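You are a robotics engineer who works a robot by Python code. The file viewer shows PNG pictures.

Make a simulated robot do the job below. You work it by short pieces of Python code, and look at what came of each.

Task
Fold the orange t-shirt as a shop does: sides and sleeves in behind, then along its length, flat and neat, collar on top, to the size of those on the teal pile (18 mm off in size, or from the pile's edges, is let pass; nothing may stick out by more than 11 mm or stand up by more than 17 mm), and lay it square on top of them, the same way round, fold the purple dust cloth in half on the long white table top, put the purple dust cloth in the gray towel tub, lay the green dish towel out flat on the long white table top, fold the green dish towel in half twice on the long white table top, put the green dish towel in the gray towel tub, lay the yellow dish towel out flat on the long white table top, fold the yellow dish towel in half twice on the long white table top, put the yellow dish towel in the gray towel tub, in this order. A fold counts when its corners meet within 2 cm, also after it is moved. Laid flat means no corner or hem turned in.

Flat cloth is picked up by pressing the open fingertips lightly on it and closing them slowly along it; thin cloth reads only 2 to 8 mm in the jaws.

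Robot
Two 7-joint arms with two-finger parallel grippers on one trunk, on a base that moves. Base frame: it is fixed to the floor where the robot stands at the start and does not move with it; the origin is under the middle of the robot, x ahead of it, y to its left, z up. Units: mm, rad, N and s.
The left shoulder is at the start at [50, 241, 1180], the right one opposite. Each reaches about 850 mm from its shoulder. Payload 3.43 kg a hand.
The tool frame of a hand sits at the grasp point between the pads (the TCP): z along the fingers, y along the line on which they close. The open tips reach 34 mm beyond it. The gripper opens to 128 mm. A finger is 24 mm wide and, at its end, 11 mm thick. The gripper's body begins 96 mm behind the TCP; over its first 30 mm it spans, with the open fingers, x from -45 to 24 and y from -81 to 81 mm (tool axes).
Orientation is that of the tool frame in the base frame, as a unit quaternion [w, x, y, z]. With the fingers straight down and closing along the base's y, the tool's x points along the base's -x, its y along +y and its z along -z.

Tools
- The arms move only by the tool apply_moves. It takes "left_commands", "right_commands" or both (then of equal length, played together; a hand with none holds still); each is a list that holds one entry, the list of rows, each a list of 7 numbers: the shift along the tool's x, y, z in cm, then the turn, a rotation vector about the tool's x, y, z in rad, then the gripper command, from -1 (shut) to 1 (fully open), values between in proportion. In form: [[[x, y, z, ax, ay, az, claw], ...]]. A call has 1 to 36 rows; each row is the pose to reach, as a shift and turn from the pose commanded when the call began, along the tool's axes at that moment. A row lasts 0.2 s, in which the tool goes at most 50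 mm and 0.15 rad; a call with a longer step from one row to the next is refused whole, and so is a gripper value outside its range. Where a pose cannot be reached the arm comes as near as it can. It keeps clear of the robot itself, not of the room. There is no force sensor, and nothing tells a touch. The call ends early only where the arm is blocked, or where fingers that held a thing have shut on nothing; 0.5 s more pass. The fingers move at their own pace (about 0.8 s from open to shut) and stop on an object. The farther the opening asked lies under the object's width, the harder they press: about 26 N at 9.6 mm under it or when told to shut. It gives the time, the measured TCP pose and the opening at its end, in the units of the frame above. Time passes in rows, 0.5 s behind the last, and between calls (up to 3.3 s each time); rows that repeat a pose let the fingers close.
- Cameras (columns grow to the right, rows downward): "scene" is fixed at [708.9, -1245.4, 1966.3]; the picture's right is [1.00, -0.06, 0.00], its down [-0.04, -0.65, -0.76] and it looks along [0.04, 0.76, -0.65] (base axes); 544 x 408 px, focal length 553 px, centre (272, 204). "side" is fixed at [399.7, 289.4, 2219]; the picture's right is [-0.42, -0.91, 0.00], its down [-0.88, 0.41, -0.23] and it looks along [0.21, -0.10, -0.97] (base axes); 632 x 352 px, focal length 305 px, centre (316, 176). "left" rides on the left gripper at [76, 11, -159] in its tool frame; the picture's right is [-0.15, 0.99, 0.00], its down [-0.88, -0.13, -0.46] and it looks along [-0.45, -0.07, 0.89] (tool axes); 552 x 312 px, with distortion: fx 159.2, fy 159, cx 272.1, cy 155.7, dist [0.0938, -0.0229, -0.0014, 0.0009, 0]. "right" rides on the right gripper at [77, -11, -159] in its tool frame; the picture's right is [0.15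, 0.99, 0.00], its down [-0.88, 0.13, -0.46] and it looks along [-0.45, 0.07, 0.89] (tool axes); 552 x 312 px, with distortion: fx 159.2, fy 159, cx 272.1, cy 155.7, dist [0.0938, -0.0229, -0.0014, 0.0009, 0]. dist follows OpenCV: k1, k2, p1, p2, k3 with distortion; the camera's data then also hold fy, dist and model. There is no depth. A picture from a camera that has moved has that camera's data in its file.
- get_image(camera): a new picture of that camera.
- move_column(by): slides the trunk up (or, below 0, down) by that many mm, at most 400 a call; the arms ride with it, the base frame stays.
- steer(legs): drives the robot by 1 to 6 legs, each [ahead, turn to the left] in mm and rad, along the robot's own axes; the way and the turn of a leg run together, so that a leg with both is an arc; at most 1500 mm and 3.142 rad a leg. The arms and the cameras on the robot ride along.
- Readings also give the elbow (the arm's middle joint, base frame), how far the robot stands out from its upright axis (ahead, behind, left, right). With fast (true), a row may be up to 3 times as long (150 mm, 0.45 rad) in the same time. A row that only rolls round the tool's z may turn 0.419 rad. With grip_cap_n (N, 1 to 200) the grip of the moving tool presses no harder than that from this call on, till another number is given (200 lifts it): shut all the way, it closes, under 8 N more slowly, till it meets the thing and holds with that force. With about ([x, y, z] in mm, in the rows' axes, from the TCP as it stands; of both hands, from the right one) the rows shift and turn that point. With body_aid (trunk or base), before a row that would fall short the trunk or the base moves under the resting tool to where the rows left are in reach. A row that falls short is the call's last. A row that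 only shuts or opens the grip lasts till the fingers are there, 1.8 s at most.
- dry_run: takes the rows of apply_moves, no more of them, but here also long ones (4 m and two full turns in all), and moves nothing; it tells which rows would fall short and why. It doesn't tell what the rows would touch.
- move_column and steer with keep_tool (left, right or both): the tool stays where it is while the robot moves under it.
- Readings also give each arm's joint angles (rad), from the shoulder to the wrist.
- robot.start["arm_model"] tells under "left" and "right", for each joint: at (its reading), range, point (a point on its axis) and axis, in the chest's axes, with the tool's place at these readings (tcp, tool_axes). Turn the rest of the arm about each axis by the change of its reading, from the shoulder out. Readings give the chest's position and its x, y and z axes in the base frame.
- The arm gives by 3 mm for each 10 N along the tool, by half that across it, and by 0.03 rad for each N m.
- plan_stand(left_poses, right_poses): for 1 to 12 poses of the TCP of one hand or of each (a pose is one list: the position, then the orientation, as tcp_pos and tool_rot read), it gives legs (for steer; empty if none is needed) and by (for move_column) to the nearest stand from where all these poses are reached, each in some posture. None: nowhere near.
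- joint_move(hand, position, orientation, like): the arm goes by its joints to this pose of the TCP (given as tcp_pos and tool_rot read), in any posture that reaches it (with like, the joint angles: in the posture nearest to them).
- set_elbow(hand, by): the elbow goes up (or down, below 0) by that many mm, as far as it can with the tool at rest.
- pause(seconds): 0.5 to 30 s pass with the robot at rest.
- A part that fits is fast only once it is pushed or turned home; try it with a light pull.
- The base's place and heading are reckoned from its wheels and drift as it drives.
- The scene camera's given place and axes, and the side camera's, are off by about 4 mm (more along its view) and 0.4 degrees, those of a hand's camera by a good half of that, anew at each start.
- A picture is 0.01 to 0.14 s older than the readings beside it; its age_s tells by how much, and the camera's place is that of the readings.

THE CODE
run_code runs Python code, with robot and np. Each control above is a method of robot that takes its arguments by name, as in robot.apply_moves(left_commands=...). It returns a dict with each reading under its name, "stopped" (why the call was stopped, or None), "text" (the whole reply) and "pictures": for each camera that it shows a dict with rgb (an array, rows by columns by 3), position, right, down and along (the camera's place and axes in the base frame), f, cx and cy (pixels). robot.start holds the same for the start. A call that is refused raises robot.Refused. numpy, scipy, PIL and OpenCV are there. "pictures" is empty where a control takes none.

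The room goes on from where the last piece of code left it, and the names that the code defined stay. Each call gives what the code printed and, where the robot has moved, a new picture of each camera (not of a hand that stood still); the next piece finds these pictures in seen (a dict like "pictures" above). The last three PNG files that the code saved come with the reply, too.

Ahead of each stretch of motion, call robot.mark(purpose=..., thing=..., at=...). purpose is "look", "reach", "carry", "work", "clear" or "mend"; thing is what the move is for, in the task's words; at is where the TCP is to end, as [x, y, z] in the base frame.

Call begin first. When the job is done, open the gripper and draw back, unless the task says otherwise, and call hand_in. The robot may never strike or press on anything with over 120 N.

Request:
begin()

```text
The code runs in /workdir/runs/start0.
t: 0.0
left_tcp_pos: [357.5, 257.3, 1113.4]
left_tool_rot: [0.001, -0.002, 1.0, 0.0]
left_gripper_width: 127.9
left_joint angles: [-0.424, 2.255, 0.778, 2.049, 2.222, -1.487, 0.857]
left_elbow: [148.0, 473.0, 1362.0]
right_tcp_pos: [373.0, 0.5, 1156.0]
right_tool_rot: [0.0, 0.0, 1.0, 0.001]
right_gripper_width: 127.9
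right_joint angles: [2.136, 0.222, -1.552, 1.592, -1.014, 1.693, -1.73]
right_elbow: [309.0, -290.0, 1344.0]
trunk travel left (down, up): [-351.0, 50.0]
robot x, y, heading: [0.6, 0.5, -0.002]
stands out: [420.0, 280.0, 550.0, 340.0]
chest position: [0.0, 0.0, 1179.8]
chest axes: [[1.0, 0.0, 0.0], [0.0, 1.0, 0.0], [0.0, 0.0, 1.0]]
at 0 s; pictures: scene, right, left, side
```

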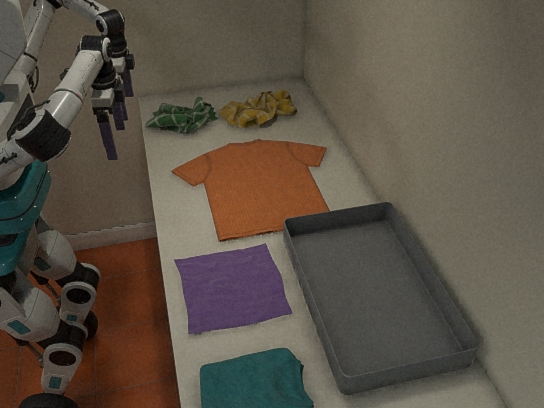

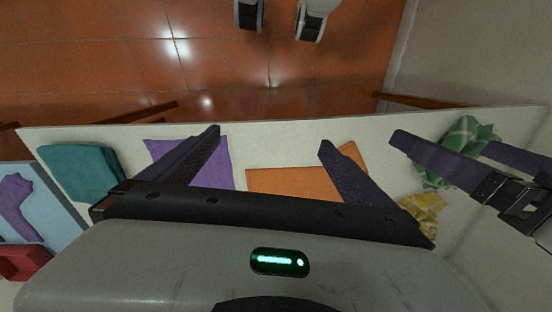

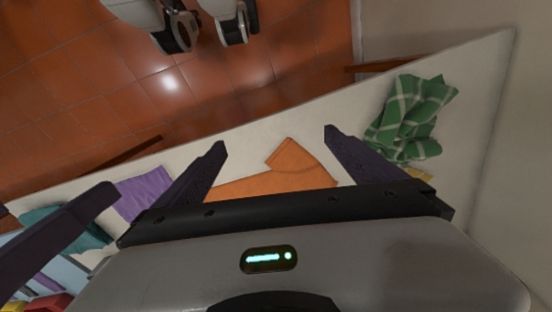

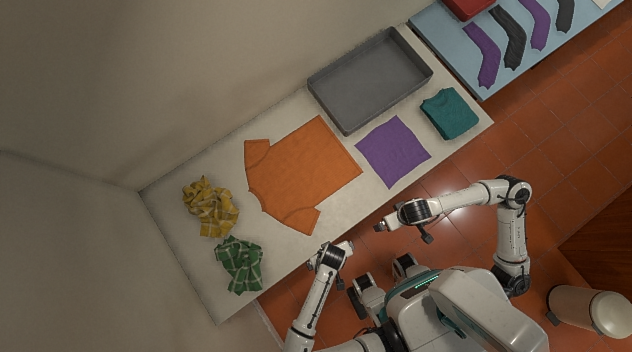

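```python
import numpy as np, cv2, json
from PIL import Image
S=robot.start
print(S.keys())
for k,v in S.items():
    if k!='pictures' and k!='text': print(k, v)
for c,p in S['pictures'].items():
    print(c,{k:v for k,v in p.items() if k!='rgb'})
def save(rgb,name,scale=3,crop=None):
    im=Image.fromarray(rgb)
    if crop: im=im.crop(crop)
    im=im.resize((int(im.width*scale),int(im.height*scale)),Image.LANCZOS); im.save(name)
save(S['pictures']['scene']['rgb'],'scene.png',3)
save(S['pictures']['side']['rgb'],'side.png',3)
```

```text
dict_keys(['stopped', 'text', 't', 'left_tcp_pos', 'left_tool_rot', 'left_gripper_width', 'left_joint angles', 'left_elbow', 'right_tcp_pos', 'right_tool_rot', 'right_gripper_width', 'right_joint angles', 'right_elbow', 'trunk travel left (down, up)', 'robot x, y, heading', 'stands out', 'chest position', 'chest axes', 'pictures', 'arm_model'])
stopped None
t 0.0
left_tcp_pos [357.5, 257.3, 1113.4]
left_tool_rot [0.001, -0.002, 1.0, 0.0]
left_gripper_width 127.9
left_joint angles [-0.424, 2.255, 0.778, 2.049, 2.222, -1.487, 0.857]
left_elbow [148.0, 473.0, 1362.0]
right_tcp_pos [373.0, 0.5, 1156.0]
right_tool_rot [0.0, 0.0, 1.0, 0.001]
right_gripper_width 127.9
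right_joint angles [2.136, 0.222, -1.552, 1.592, -1.014, 1.693, -1.73]
right_elbow [309.0, -290.0, 1344.0]
trunk travel left (down, up) [-351.0, 50.0]
robot x, y, heading [0.6, 0.5, -0.002]
stands out [420.0, 280.0, 550.0, 340.0]
chest position [0.0, 0.0, 1179.8]
chest axes [[1.0, 0.0, 0.0], [0.0, 1.0, 0.0], [0.0, 0.0, 1.0]]
arm_model {'left': {'at': [-0.42359, 2.25409, 0.77894, 2.04832, 2.22233, -1.48702, 0.85643], 'range': [[-1.15192, 2.96706], [-0.40143, 2.56563], [-2.56563, 2.56563], [0.03491, 2.51327], [-2.86234, 2.86234], [-2.00713, 2.00713], [-3.00197, 3.00197]], 'point': [[50.0, 176.7, 0.0], [50.0, 241.1, 0.0], [74.1, 313.3, 53.5], [147.9, 472.7, 182.5], [223.5, 410.3, 186.6], [357.3, 257.3, 169.7], [357.3, 257.3, 114.7]], 'axis': [[0.0, -1.0, 0.0], [0.9116, 0.0, -0.411], [-0.2595, -0.7755, -0.5756], [0.4137, 0.4493, -0.7918], [-0.6558, 0.7503, 0.0831], [-0.753, -0.658, -0.0009], [-0.001, -0.0002, 1.0]], 'slides': [False, False, False, False, False, False, False], 'tcp': [357.5, 257.3, -66.3], 'tool_axes': [[-1.0, -0.0039, -0.001], [-0.0039, 1.0, 0.0002], [0.001, 0.0002, -1.0]]}, 'right': {'at': [2.13593, 0.22113, -1.5509, 1.59087, -1.01334, 1.69367, -1.72997], 'range': [[-1.15192, 2.96706], [-0.40143, 2.56563], [-2.56563, 2.56563], [0.03491, 2.51327], [-2.86234, 2.86234], [-2.00713, 2.00713], [-3.00197, 3.00197]], 'point': [[50.0, -176.8, 0.0], [50.0, -241.2, 0.0], [126.6, -261.6, 48.6], [308.9, -289.6, 164.6], [340.6, -199.6, 187.0], [372.9, 0.3, 212.3], [372.9, 0.3, 157.3]], 'axis': [[0.0, -1.0, 0.0], [0.5355, 0.0, -0.8445], [0.824, -0.2194, 0.5224], [-0.5391, -0.0194, 0.842], [0.158, 0.9797, 0.1238], [-0.9872, 0.1592, -0.0001], [0.0003, 0.0012, -1.0]], 'slides': [False, False, False, False, False, False, False], 'tcp': [372.9, 0.5, -23.7], 'tool_axes': [[-1.0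, 0.0008, -0.0003], [0.0008, 1.0, 0.0012], [0.0003, 0.0012, -1.0]]}}
scene {'position': array([  708.9, -1245.4,  1966.3]), 'right': array([ 0.9984, -0.0565,  0.    ]), 'down': array([-0.0369, -0.6529, -0.7565]), 'along': array([ 0.0427,  0.7553, -0.6539]), 'f': 553.4, 'cx': 272.0, 'cy': 204.0, 'age_s': 0.106}
right {'position': array([ 295.7,  -10.9, 1315. ]), 'right': array([-0.1445,  0.9895,  0.0019]), 'down': array([0.8809, 0.1278, 0.4559]), 'along': array([ 0.4508,  0.0675, -0.8901]), 'f': 159.2, 'cx': 272.1, 'cy': 155.7, 'fy': 159.0, 'dist': array([ 0.0938, -0.0229, -0.0014,  0.0009,  0.    ]), 'model': 'radial', 'age_s': 0.124}
left {'position': array([ 280.8,  268.2, 1272.6]), 'right': array([0.1438, 0.9896, 0.0012]), 'down': array([ 0.8806, -0.1284,  0.4562]), 'along': array([ 0.4516, -0.0646, -0.8899]), 'f': 159.2, 'cx': 272.1, 'cy': 155.7, 'fy': 159.0, 'dist': array([ 0.0938, -0.0229, -0.0014,  0.0009,  0.    ]), 'model': 'radial', 'age_s': 0.097}
side {'position': array([ 399.7,  289.4, 2219. ]), 'right': array([-0.4204, -0.9073,  0.    ]), 'down': array([-0.8829,  0.4091, -0.2305]), 'along': array([ 0.2091, -0.0969, -0.9731]), 'f': 305.0, 'cx': 316.0, 'cy': 176.0, 'age_s': 0.097}
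at 0 s; pictures: scene.png, side.png
```

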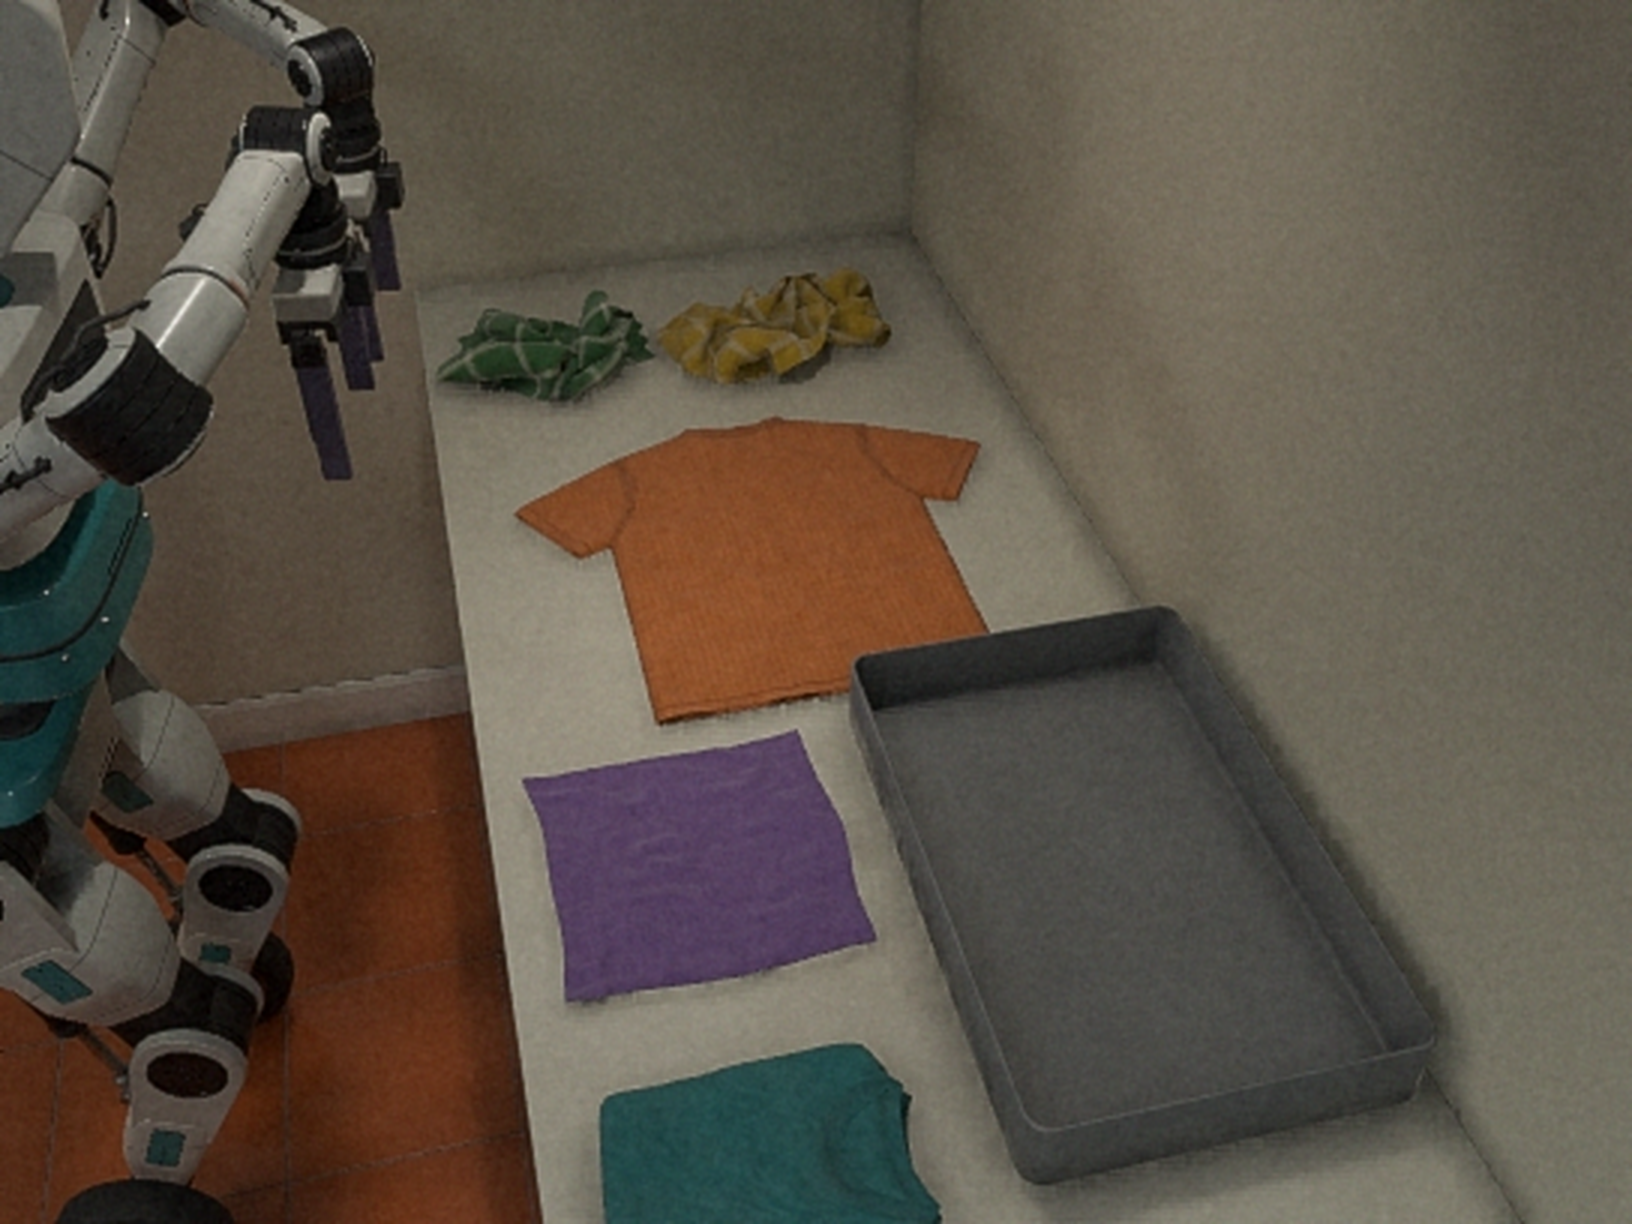

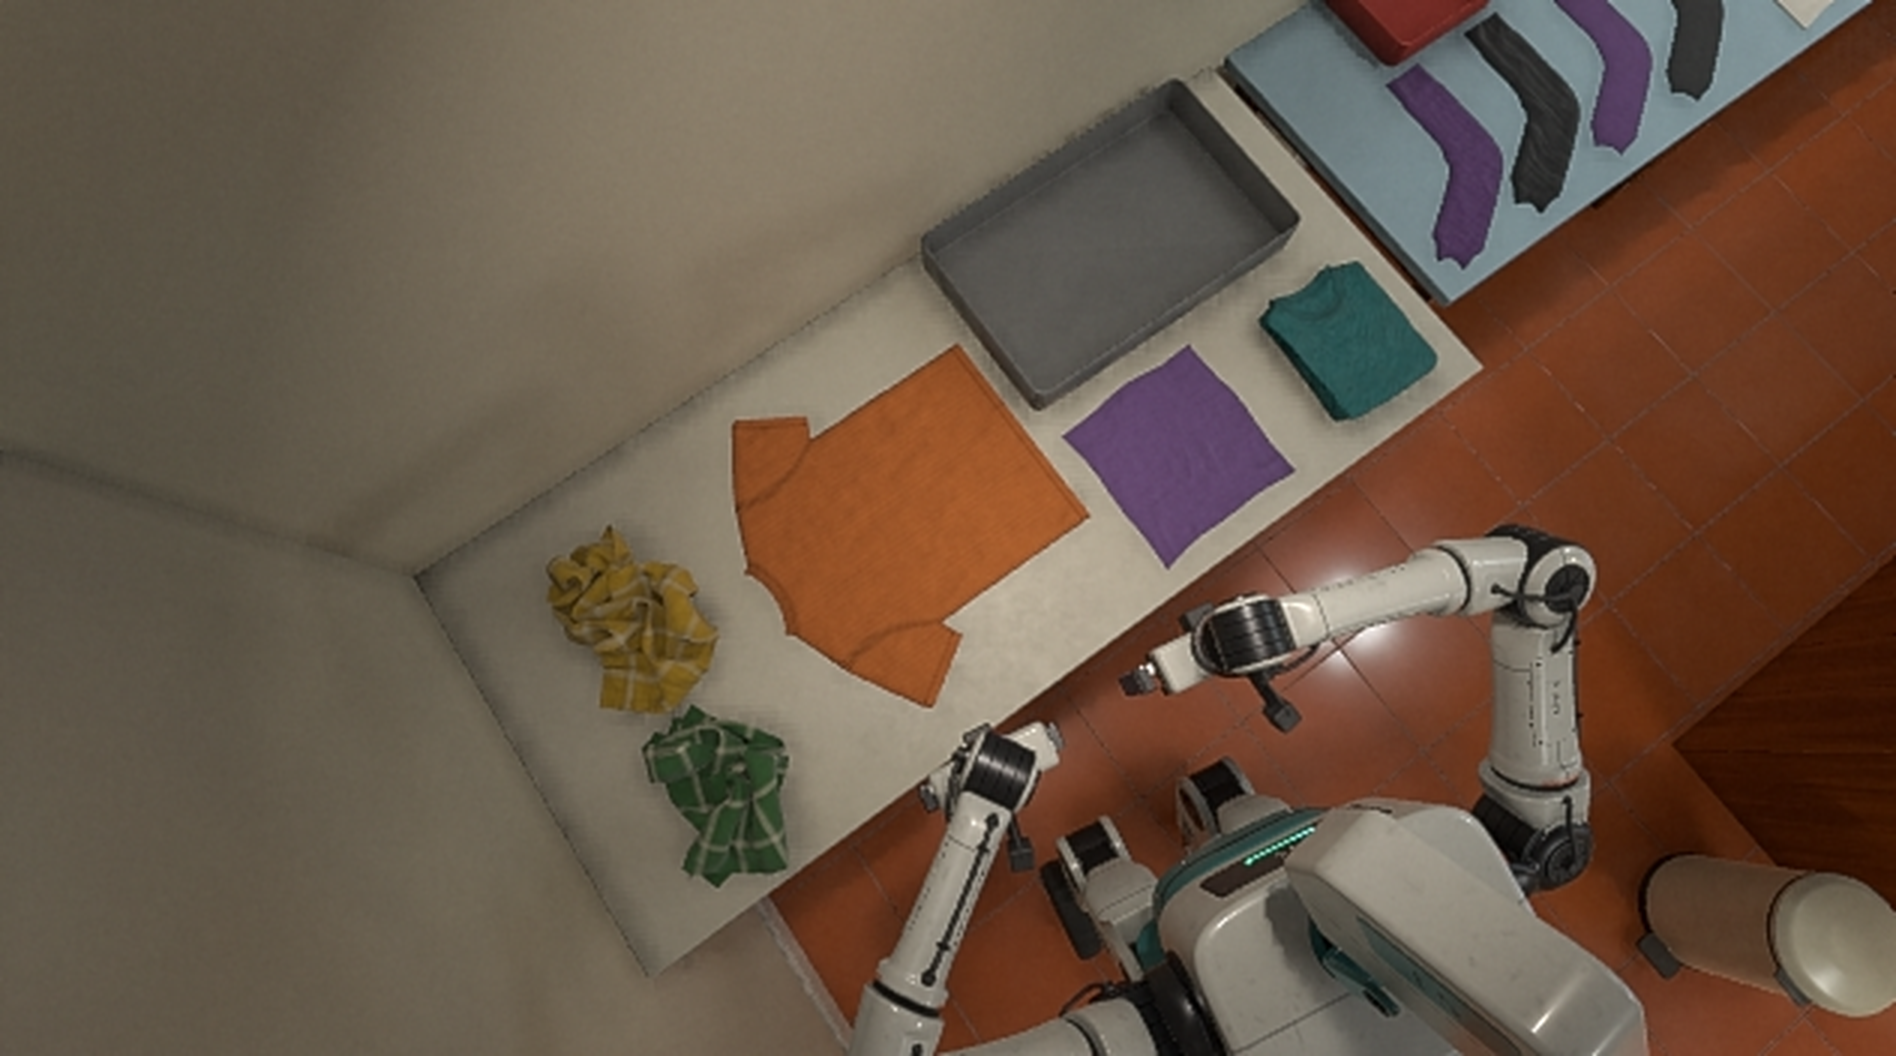

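```python
def ray(p,u,v):
    if 'dist' in p and p.get('dist') is not None:
        K=np.array([[p['f'],0,p['cx']],[0,p['fy'],p['cy']],[0,0,1.]])
        xy=cv2.undistortPointsIter(np.array([[[u,v]]],float),K,np.array(p['dist']),None,None,(3,100,1e-9))[0,0]
    else: xy=((u-p['cx'])/p['f'],(v-p['cy'])/p['f'])
    d=np.array(p['along'])+xy[0]*np.array(p['right'])+xy[1]*np.array(p['down'])
    return np.array(p['position'],float),d/np.linalg.norm(d)
def onz(p,u,v,z):
    o,d=ray(p,u,v); return o+d*(z-o[2])/d[2]
def tri(*obs):
    A=np.zeros((3,3));b=np.zeros(3);rs=[]
    for p,u,v in obs:
        o,d=ray(p,u,v);M=np.eye(3)-np.outer(d,d);A+=M;b+=M@o;rs.append((o,M))
    X=np.linalg.solve(A,b); return X,[round(float(np.linalg.norm(M@(X-o))),1) for o,M in rs]
def proj(p,X):
    X=np.asarray(X,float)-np.array(p['position'])
    z=X@np.array(p['along']);x=X@np.array(p['right'])/z;y=X@np.array(p['down'])/z
    if 'dist' in p and p.get('dist') is not None:
        k1,k2,p1,p2,k3=p['dist'];r2=x*x+y*y
        g=1+k1*r2+k2*r2*r2+k3*r2**3
        xd=x*g+2*p1*x*y+p2*(r2+2*x*x); yd=y*g+p1*(r2+2*y*y)+2*p2*x*y
        bad=(r2>4.2)|(z<=0)
        return np.where(bad,-1e4,xd*p['f']+p['cx']),np.where(bad,-1e4,yd*p['fy']+p['cy'])
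    return x*p['f']+p['cx'],y*p['f']+p['cy']
P0=S['pictures']
pairs={'pur1':((523,778),(1168,568)),'pur2':((798,731),(1063,436)),'pur3':((875,939),(1189,345)),'pur4':((566,1000),(1295,471)),
'hemN':((659,723),(1089,516)),'slN1':((515,514),(931,707)),'slN2':((582,558),(962,634)),'pitN':((612,547),(944,623)),'slF1':((980,443),(733,422)),'slF2':((958,499),(808,417)),'pitF':((922,498),(811,439)),'colN':((686,431),(790,634)),'colF':((777,418),(746,572)),'tabN':((417,292),(652,977)),'tabF':((912,232),(415,575))}
for k,(a,b) in pairs.items():
    X,r=tri((P0['scene'],a[0]/3,a[1]/3),(P0['side'],b[0]/3,b[1]/3)); print(k,X.round(1),r)
```

```text
pur1 [ 495.4 -136.7  811.6] [3.7, 3.7]
pur2 [760.  -85.1 808.9] [3.4, 3.4]
pur3 [ 814.1 -345.3  810.8] [3.2, 3.2]
pur4 [ 550.3 -395.6  812.2] [3.0, 3.0]
hemN [623.2 -63.7 806.3] [3.6, 3.6]
slN1 [455.2 288.2 805.4] [5.9, 5.9]
slN2 [536.  199.  808.9] [5.4, 5.4]
pitN [565.8 217.5 807.8] [2.7, 2.7]
slF1 [1004.2  391.1  812. ] [4.9, 4.9]
slF2 [962.  277.5 813.7] [3.2, 3.2]
pitF [923.9 287.4 810.6] [5.8, 5.8]
colN [648.9 439.8 808.5] [3.9, 3.9]
colF [764.2 464.4 808.2] [7.3, 7.3]
tabN [278.9 806.7 801.6] [5.9, 5.9]
tabF [978.5 936.5 806.1] [6.9, 6.9]
at 0 s; pictures: none, as the robot has not moved
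```

```python
from PIL import ImageDraw
ZT=806
def ortho(p,x0,x1,y0,y1,z=None,s=1.0,grid=100,name=None,gain=1.3,pts=None,frame=None):
    # picture: up = +x, left = +y
    z=ZT if z is None else z
    xs=np.arange(x1,x0,-1/s);ys=np.arange(y1,y0,-1/s)
    Y,X=np.meshgrid(ys,xs)
    if frame is not None:
        o,a=frame; Xb=o[0]+np.cos(a)*X-np.sin(a)*Y; Yb=o[1]+np.sin(a)*X+np.cos(a)*Y
    else: Xb,Yb=X,Y
    u,v=proj(p,np.stack([Xb,Yb,np.full_like(X,z)],-1))
    im=cv2.remap(p['rgb'],(u-0.5).astype(np.float32),(v-0.5).astype(np.float32),cv2.INTER_CUBIC)
    im=np.clip(im.astype(float)*gain,0,255).astype(np.uint8)
    if name is None: return im
    I=Image.fromarray(im);d=ImageDraw.Draw(I,'RGBA')
    if grid:
        for x in np.arange(np.ceil(x0/grid)*grid,x1,grid):
            d.line([(0,(x1-x)*s),(I.width,(x1-x)*s)],fill=(255,255,255,70));d.text((2,(x1-x)*s),str(int(x)),fill=(255,255,0,255))
        for y in np.arange(np.ceil(y0/grid)*grid,y1,grid):
            d.line([((y1-y)*s,0),((y1-y)*s,I.height)],fill=(255,255,255,70));d.text(((y1-y)*s+2,2),str(int(y)),fill=(255,255,0,255))
    if pts is not None:
        for q in pts:
            cx,cy=(y1-q[1])*s,(x1-q[0])*s; d.ellipse([cx-3,cy-3,cx+3,cy+3],outline=(255,0,0,255))
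    if name!='ret': I.save(name)
    return I
ortho(P0['side'],200,1400,-900,1000,name='o1.png',s=0.9)
ortho(P0['scene'],200,1400,-900,1000,name='o2.png',s=0.9)
ortho(P0['right'],200,1400,-900,1000,name='o3.png',s=0.9)
for q in [(652,977),(1484,368),(415,575),(1215,68)]: print(onz(P0['side'],q[0]/3,q[1]/3,ZT))
```

```text
[285.02970889 806.30600947 806.        ]
[ 577.2649855  -770.85067167  806.        ]
[985.9336657 938.7432861 806.       ]
[1273.80120028 -645.74405988  806.        ]
at 0 s; pictures: o1.png, o2.png, o3.png
```

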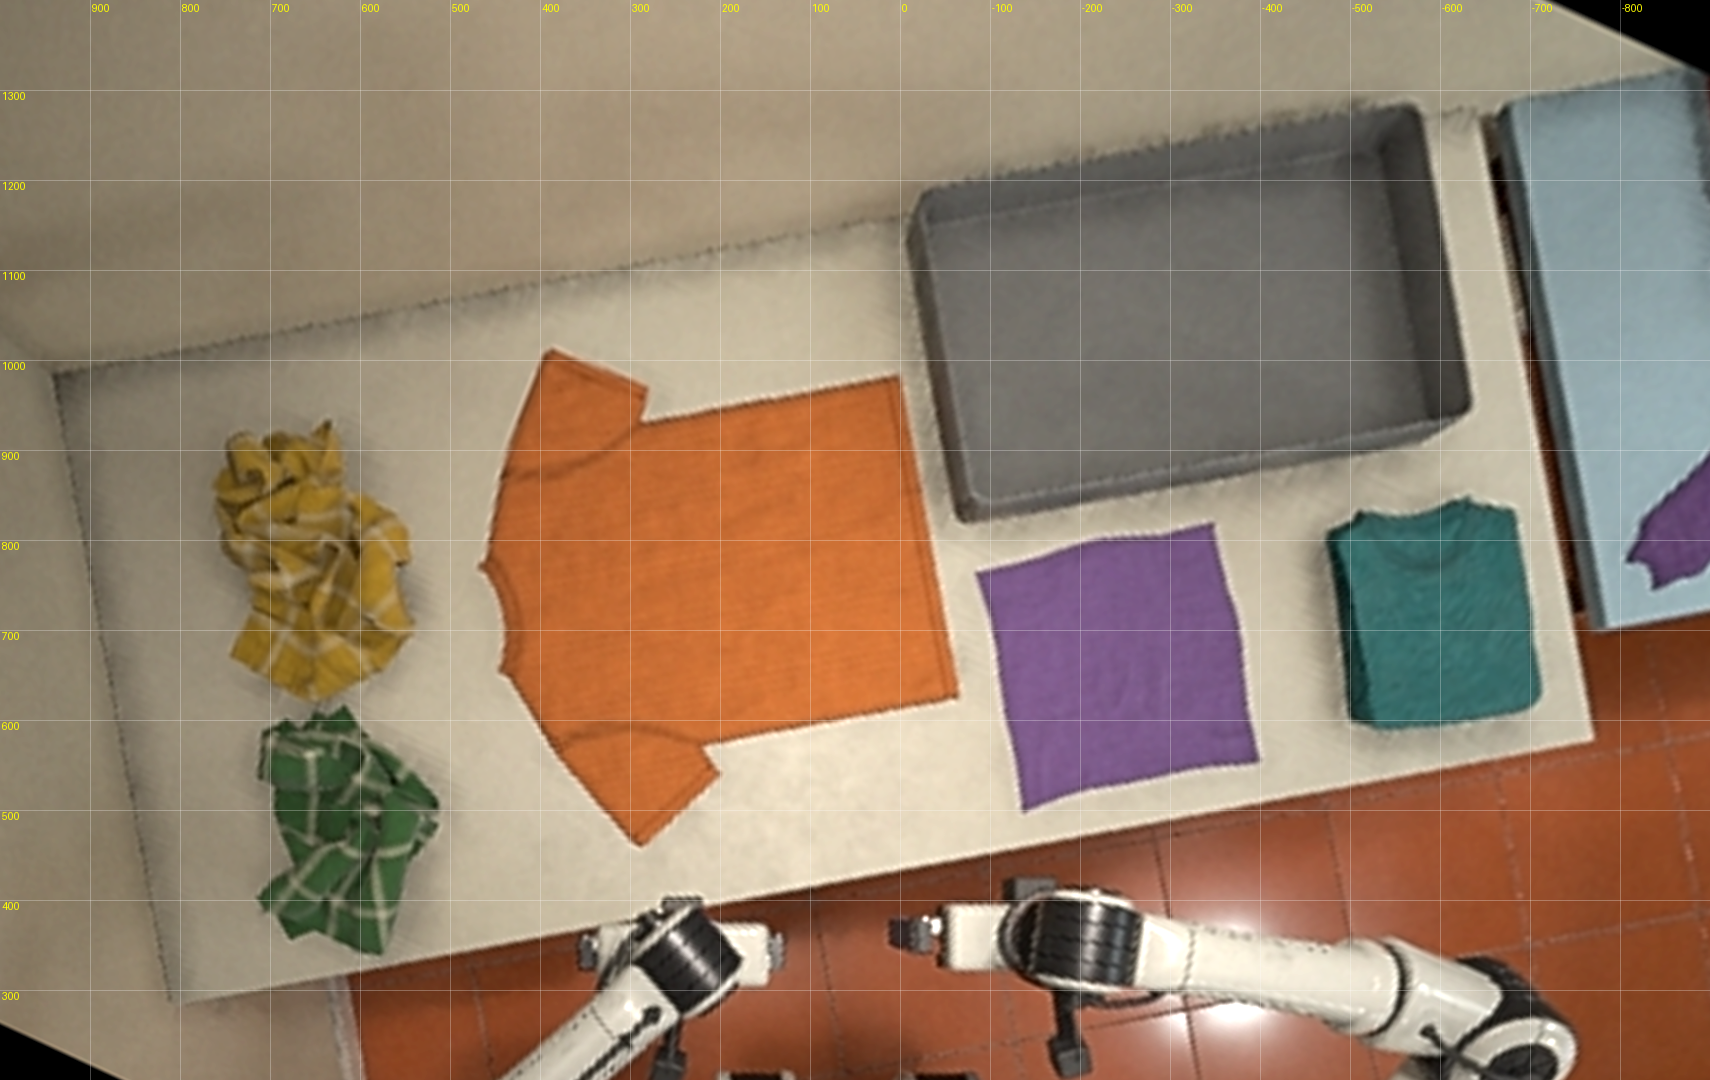

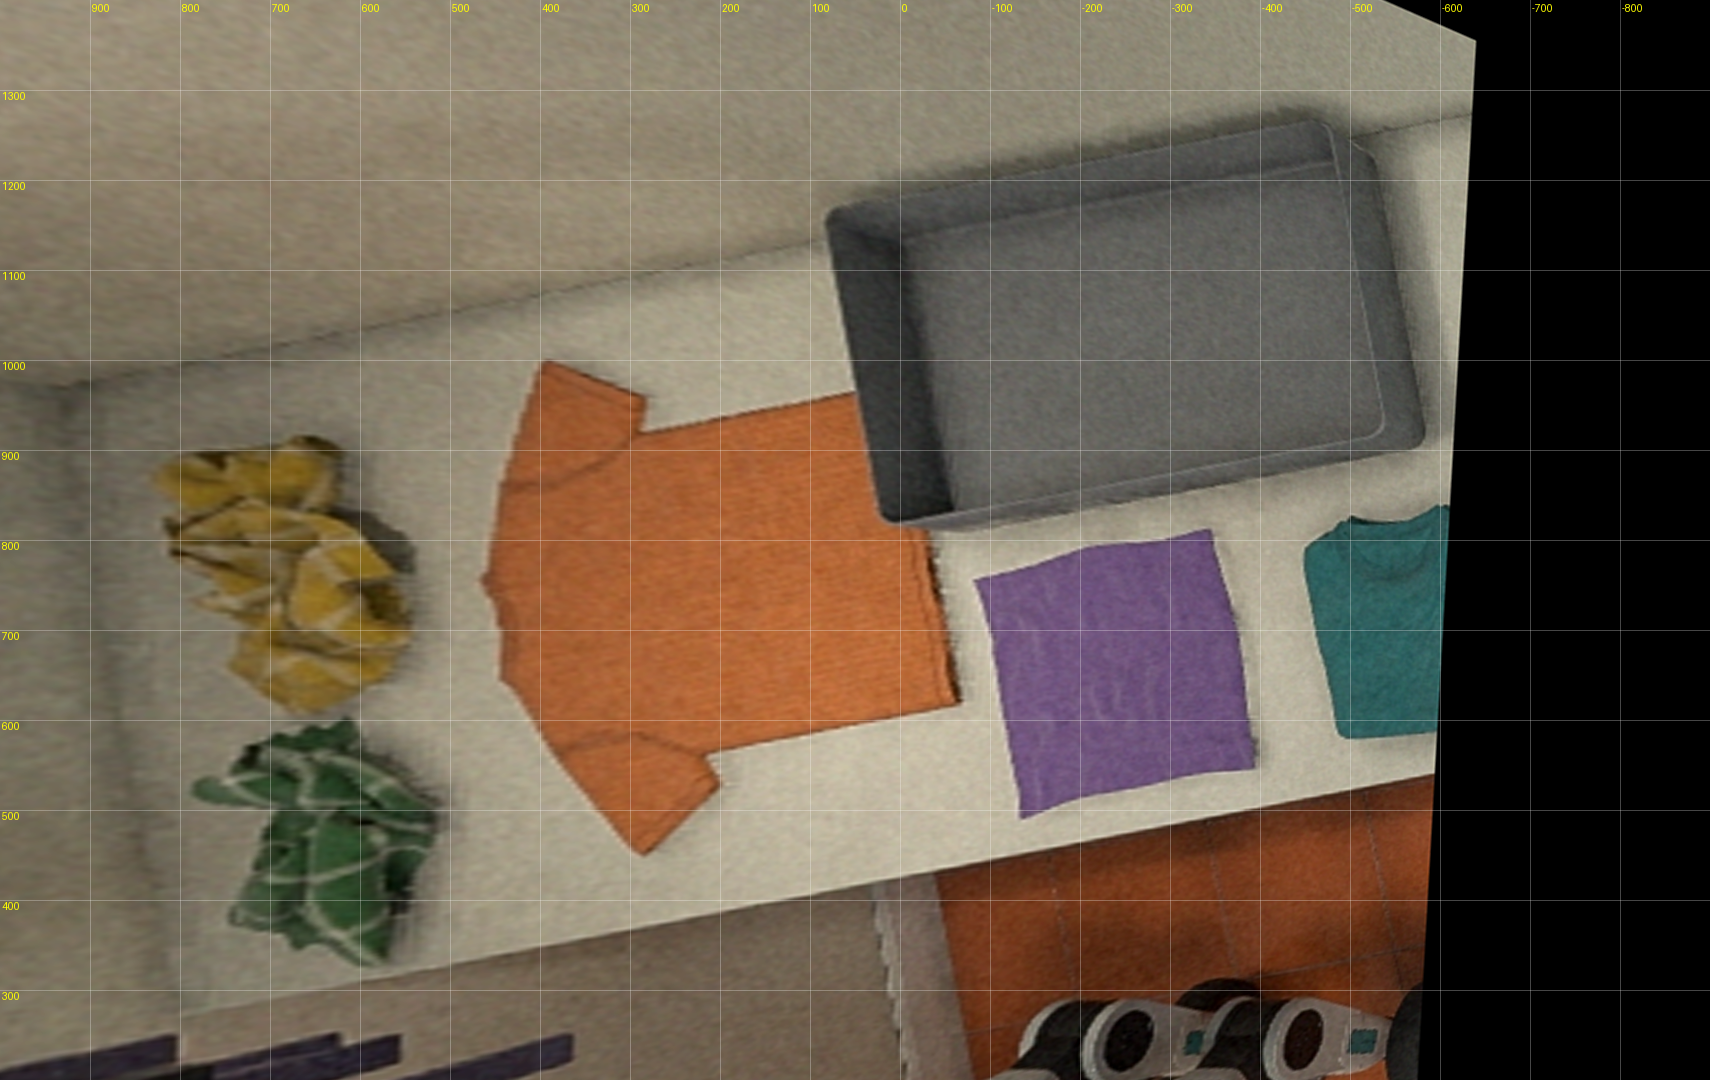

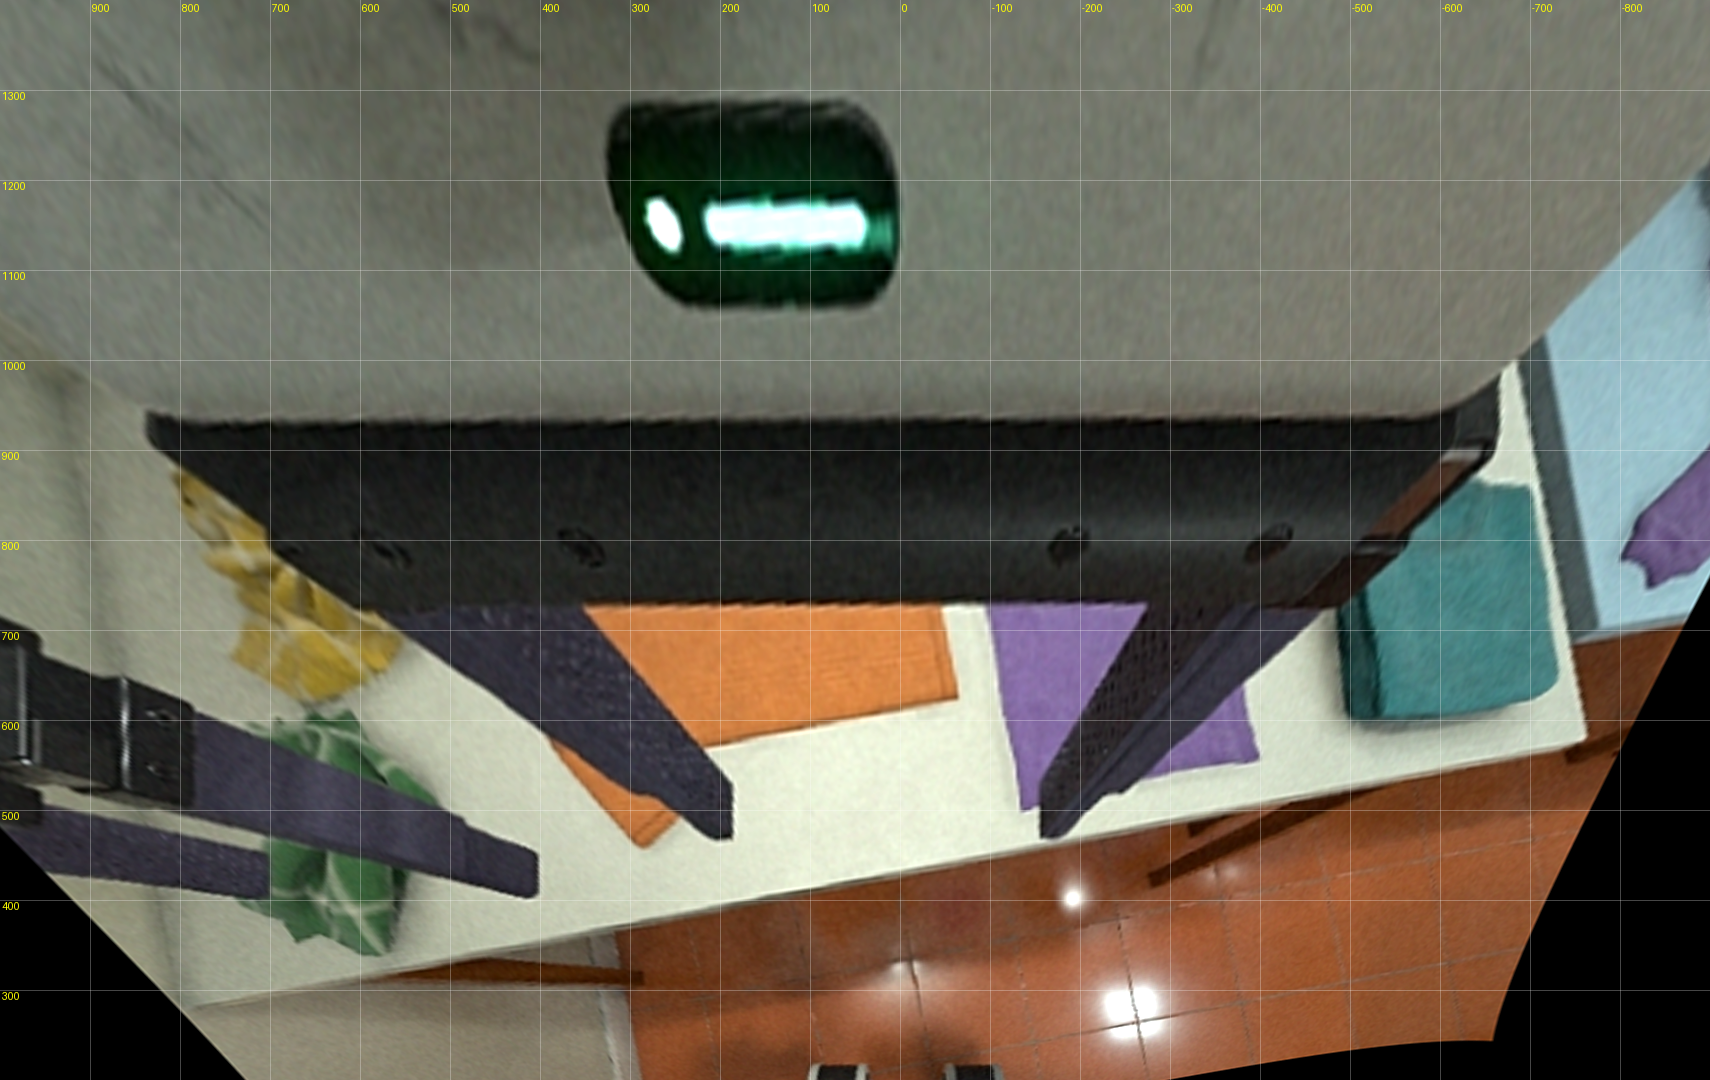

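```python
def avg(cam,n=8):
    ims=[];p=None
    for i in range(n):
        r=robot.get_image(camera=cam); p=r['pictures'][cam]; ims.append(p['rgb'].astype(float))
    p=dict(p);p['rgb']=np.mean(ims,0).round().astype(np.uint8);p['sd']=np.std(ims,0).mean();return p
A0={c:avg(c,10) for c in ['scene','side','left','right']}
print([A0[c]['sd'] for c in A0], robot.get_image(camera='side').get('t'))
TA=np.radians(10.5)
TF=((0,0),TA)
def t2b(q):
    q=np.array(q,float);r=q.copy();r[...,0]=np.cos(TA)*q[...,0]-np.sin(TA)*q[...,1];r[...,1]=np.sin(TA)*q[...,0]+np.cos(TA)*q[...,1];return r
def b2t(q):
    q=np.array(q,float);r=q.copy();r[...,0]=np.cos(TA)*q[...,0]+np.sin(TA)*q[...,1];r[...,1]=-np.sin(TA)*q[...,0]+np.cos(TA)*q[...,1];return r
ortho(A0['side'],380,1180,-900,780,name='o1.png',s=1.1,frame=TF)
save(A0['side']['rgb'],'a.png',12,(405,75,495,150))
save(A0['scene']['rgb'],'b.png',10,(180,330,340,408))
```

```text
[np.float64(2.252802267251812), np.float64(0.8876450531631963), np.float64(3.5379925790780824), np.float64(3.700579297237086)] None
at 0 s; pictures: o1.png, a.png, b.png
```

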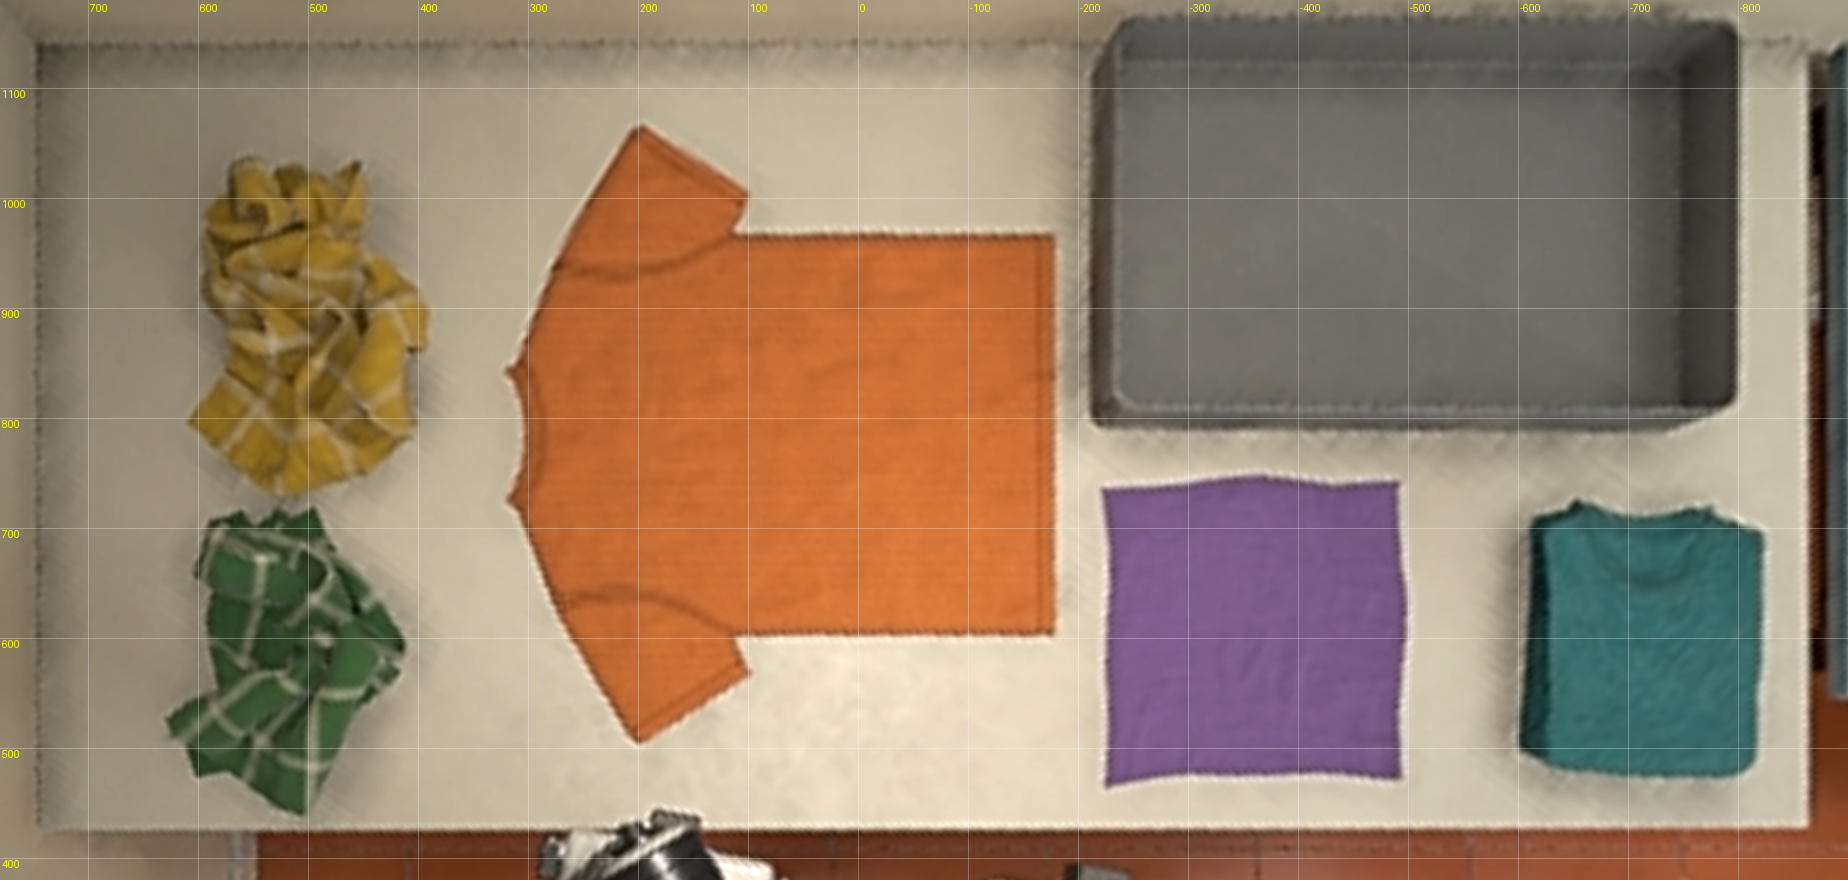

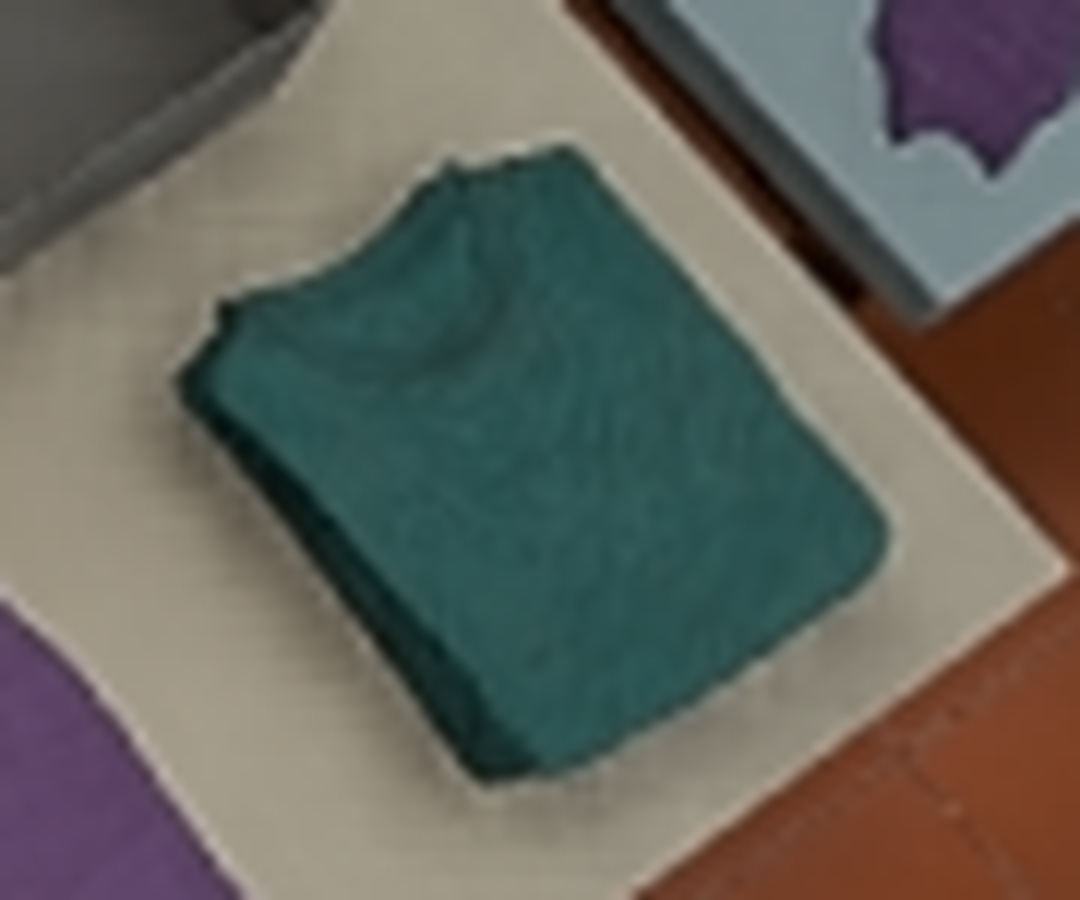

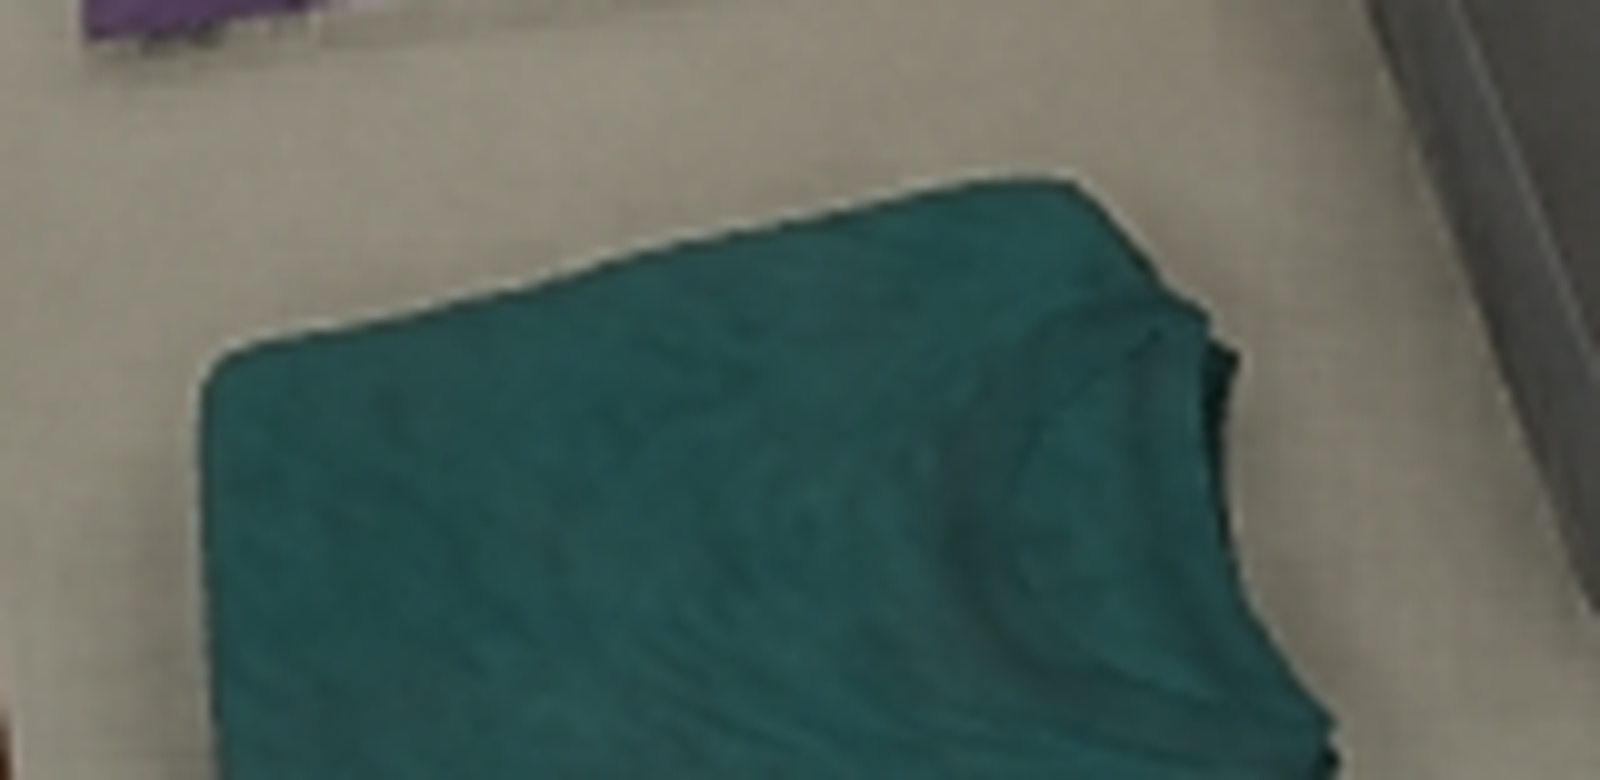

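```python
def ony(p,u,v,y):
    o,d=ray(p,u,v); return o+d*(y-o[1])/d[1]
sc=A0['scene'];sd=A0['side']
for n,q,y in [('belly',(152,540),60),('belly2',(100,690),50),('chest',(78,140),50),('knee L',(300,820),200),('knee R',(262,1000),-200),('wheel R',(232,1210),-260),('wheel L',(293,970),260)]:
    print(n,ony(sc,q[0]/3,q[1]/3,y).round())
for n,q,z in [('chest',(1270,822),1230),('head',(1320,830),1550),('kneeL',(1090,820),350),('kneeR',(1210,760),350),('wheelL',(1050,860),100),('wheelLb',(1090,955),100),('can',(1645,900),50),('cantop',(1850,945),650),('cab',(1672,745),0),('cab2',(1896,560),0)]:
    X=onz(sd,q[0]/3,q[1]/3,z);print(n,X.round(),b2t(X).round())
# pile
def sA(u,v): return (405+u/12,75+v/12)
def sB(u,v): return (180+u/10,330+v/10)
for n,a,b in [('colL',(245,305),(1205,320)),('colR',(452,168),(1332,720)),('neck',(405,375),(960,520)),('cornerNL',(540,765),(210,370)),('cornerFL',(212,375),(1070,182))]:
    X,r=tri((sd,*sA(*a)),(sc,*sB(*b)));print(n,b2t(X).round(1),r)
for n,a,b in [('tubNL',(1037,392),(857,660)),('tubNR',(1298,218),(1035,1128)),('tubFL',(924,240),(1170,607)),('tubFR',(1175,80),(1433,1040))]:
    X,r=tri((sd,a[0]/3,a[1]/3),(sc,b[0]/3,b[1]/3));print(n,b2t(X).round(1),r)
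save(A0['right']['rgb'],'a.png',3); save(A0['left']['rgb'],'b.png',3)
```

```text
belly [134.  60. 961.]
belly2 [ 35.  50. 774.]
chest [ 185.   50. 1378.]
knee L [140. 200. 400.]
knee R [ 206. -200.  569.]
wheel R [ 122. -260.  276.]
wheel L [ 43. 260.  21.]
chest [ 190.   20. 1230.] [ 190.  -14. 1230.]
head [ 238.   79. 1550.] [ 249.   34. 1550.]
kneeL [153.  98. 350.] [169.  68. 350.]
kneeR [ 155. -169.  350.] [ 121. -194.  350.]
wheelL [ 83. 190. 100.] [116. 172. 100.]
wheelLb [-126.  198.  100.] [-88. 217. 100.]
can [-556. -975.   50.] [-724. -857.   50.]
cantop [-485. -882.  650.] [-637. -779.  650.]
cab [ -319. -1260.     0.] [ -543. -1181.     0.]
cab2 [ -182. -2023.     0.] [ -548. -1956.     0.]
colL [ 713.3 -646.1  829.3] [1.0, 1.0]
colR [ 710.9 -753.8  834.2] [0.3, 0.3]
neck [ 648.1 -681.3  826.1] [4.2, 4.2]
cornerNL [ 486.3 -608.3  836.3] [4.3, 4.3]
cornerFL [ 692.6 -608.2  839.7] [3.4, 3.4]
tubNL [ 795.9 -210.3  880.4] [5.6, 5.6]
tubNR [ 791.7 -736.5  883.3] [5.3, 5.3]
tubFL [1113.9 -215.9  886.5] [1.8, 1.8]
tubFR [1113.8 -736.5  882.6] [4.0, 4.0]
at 0 s; pictures: a.png, b.png
```

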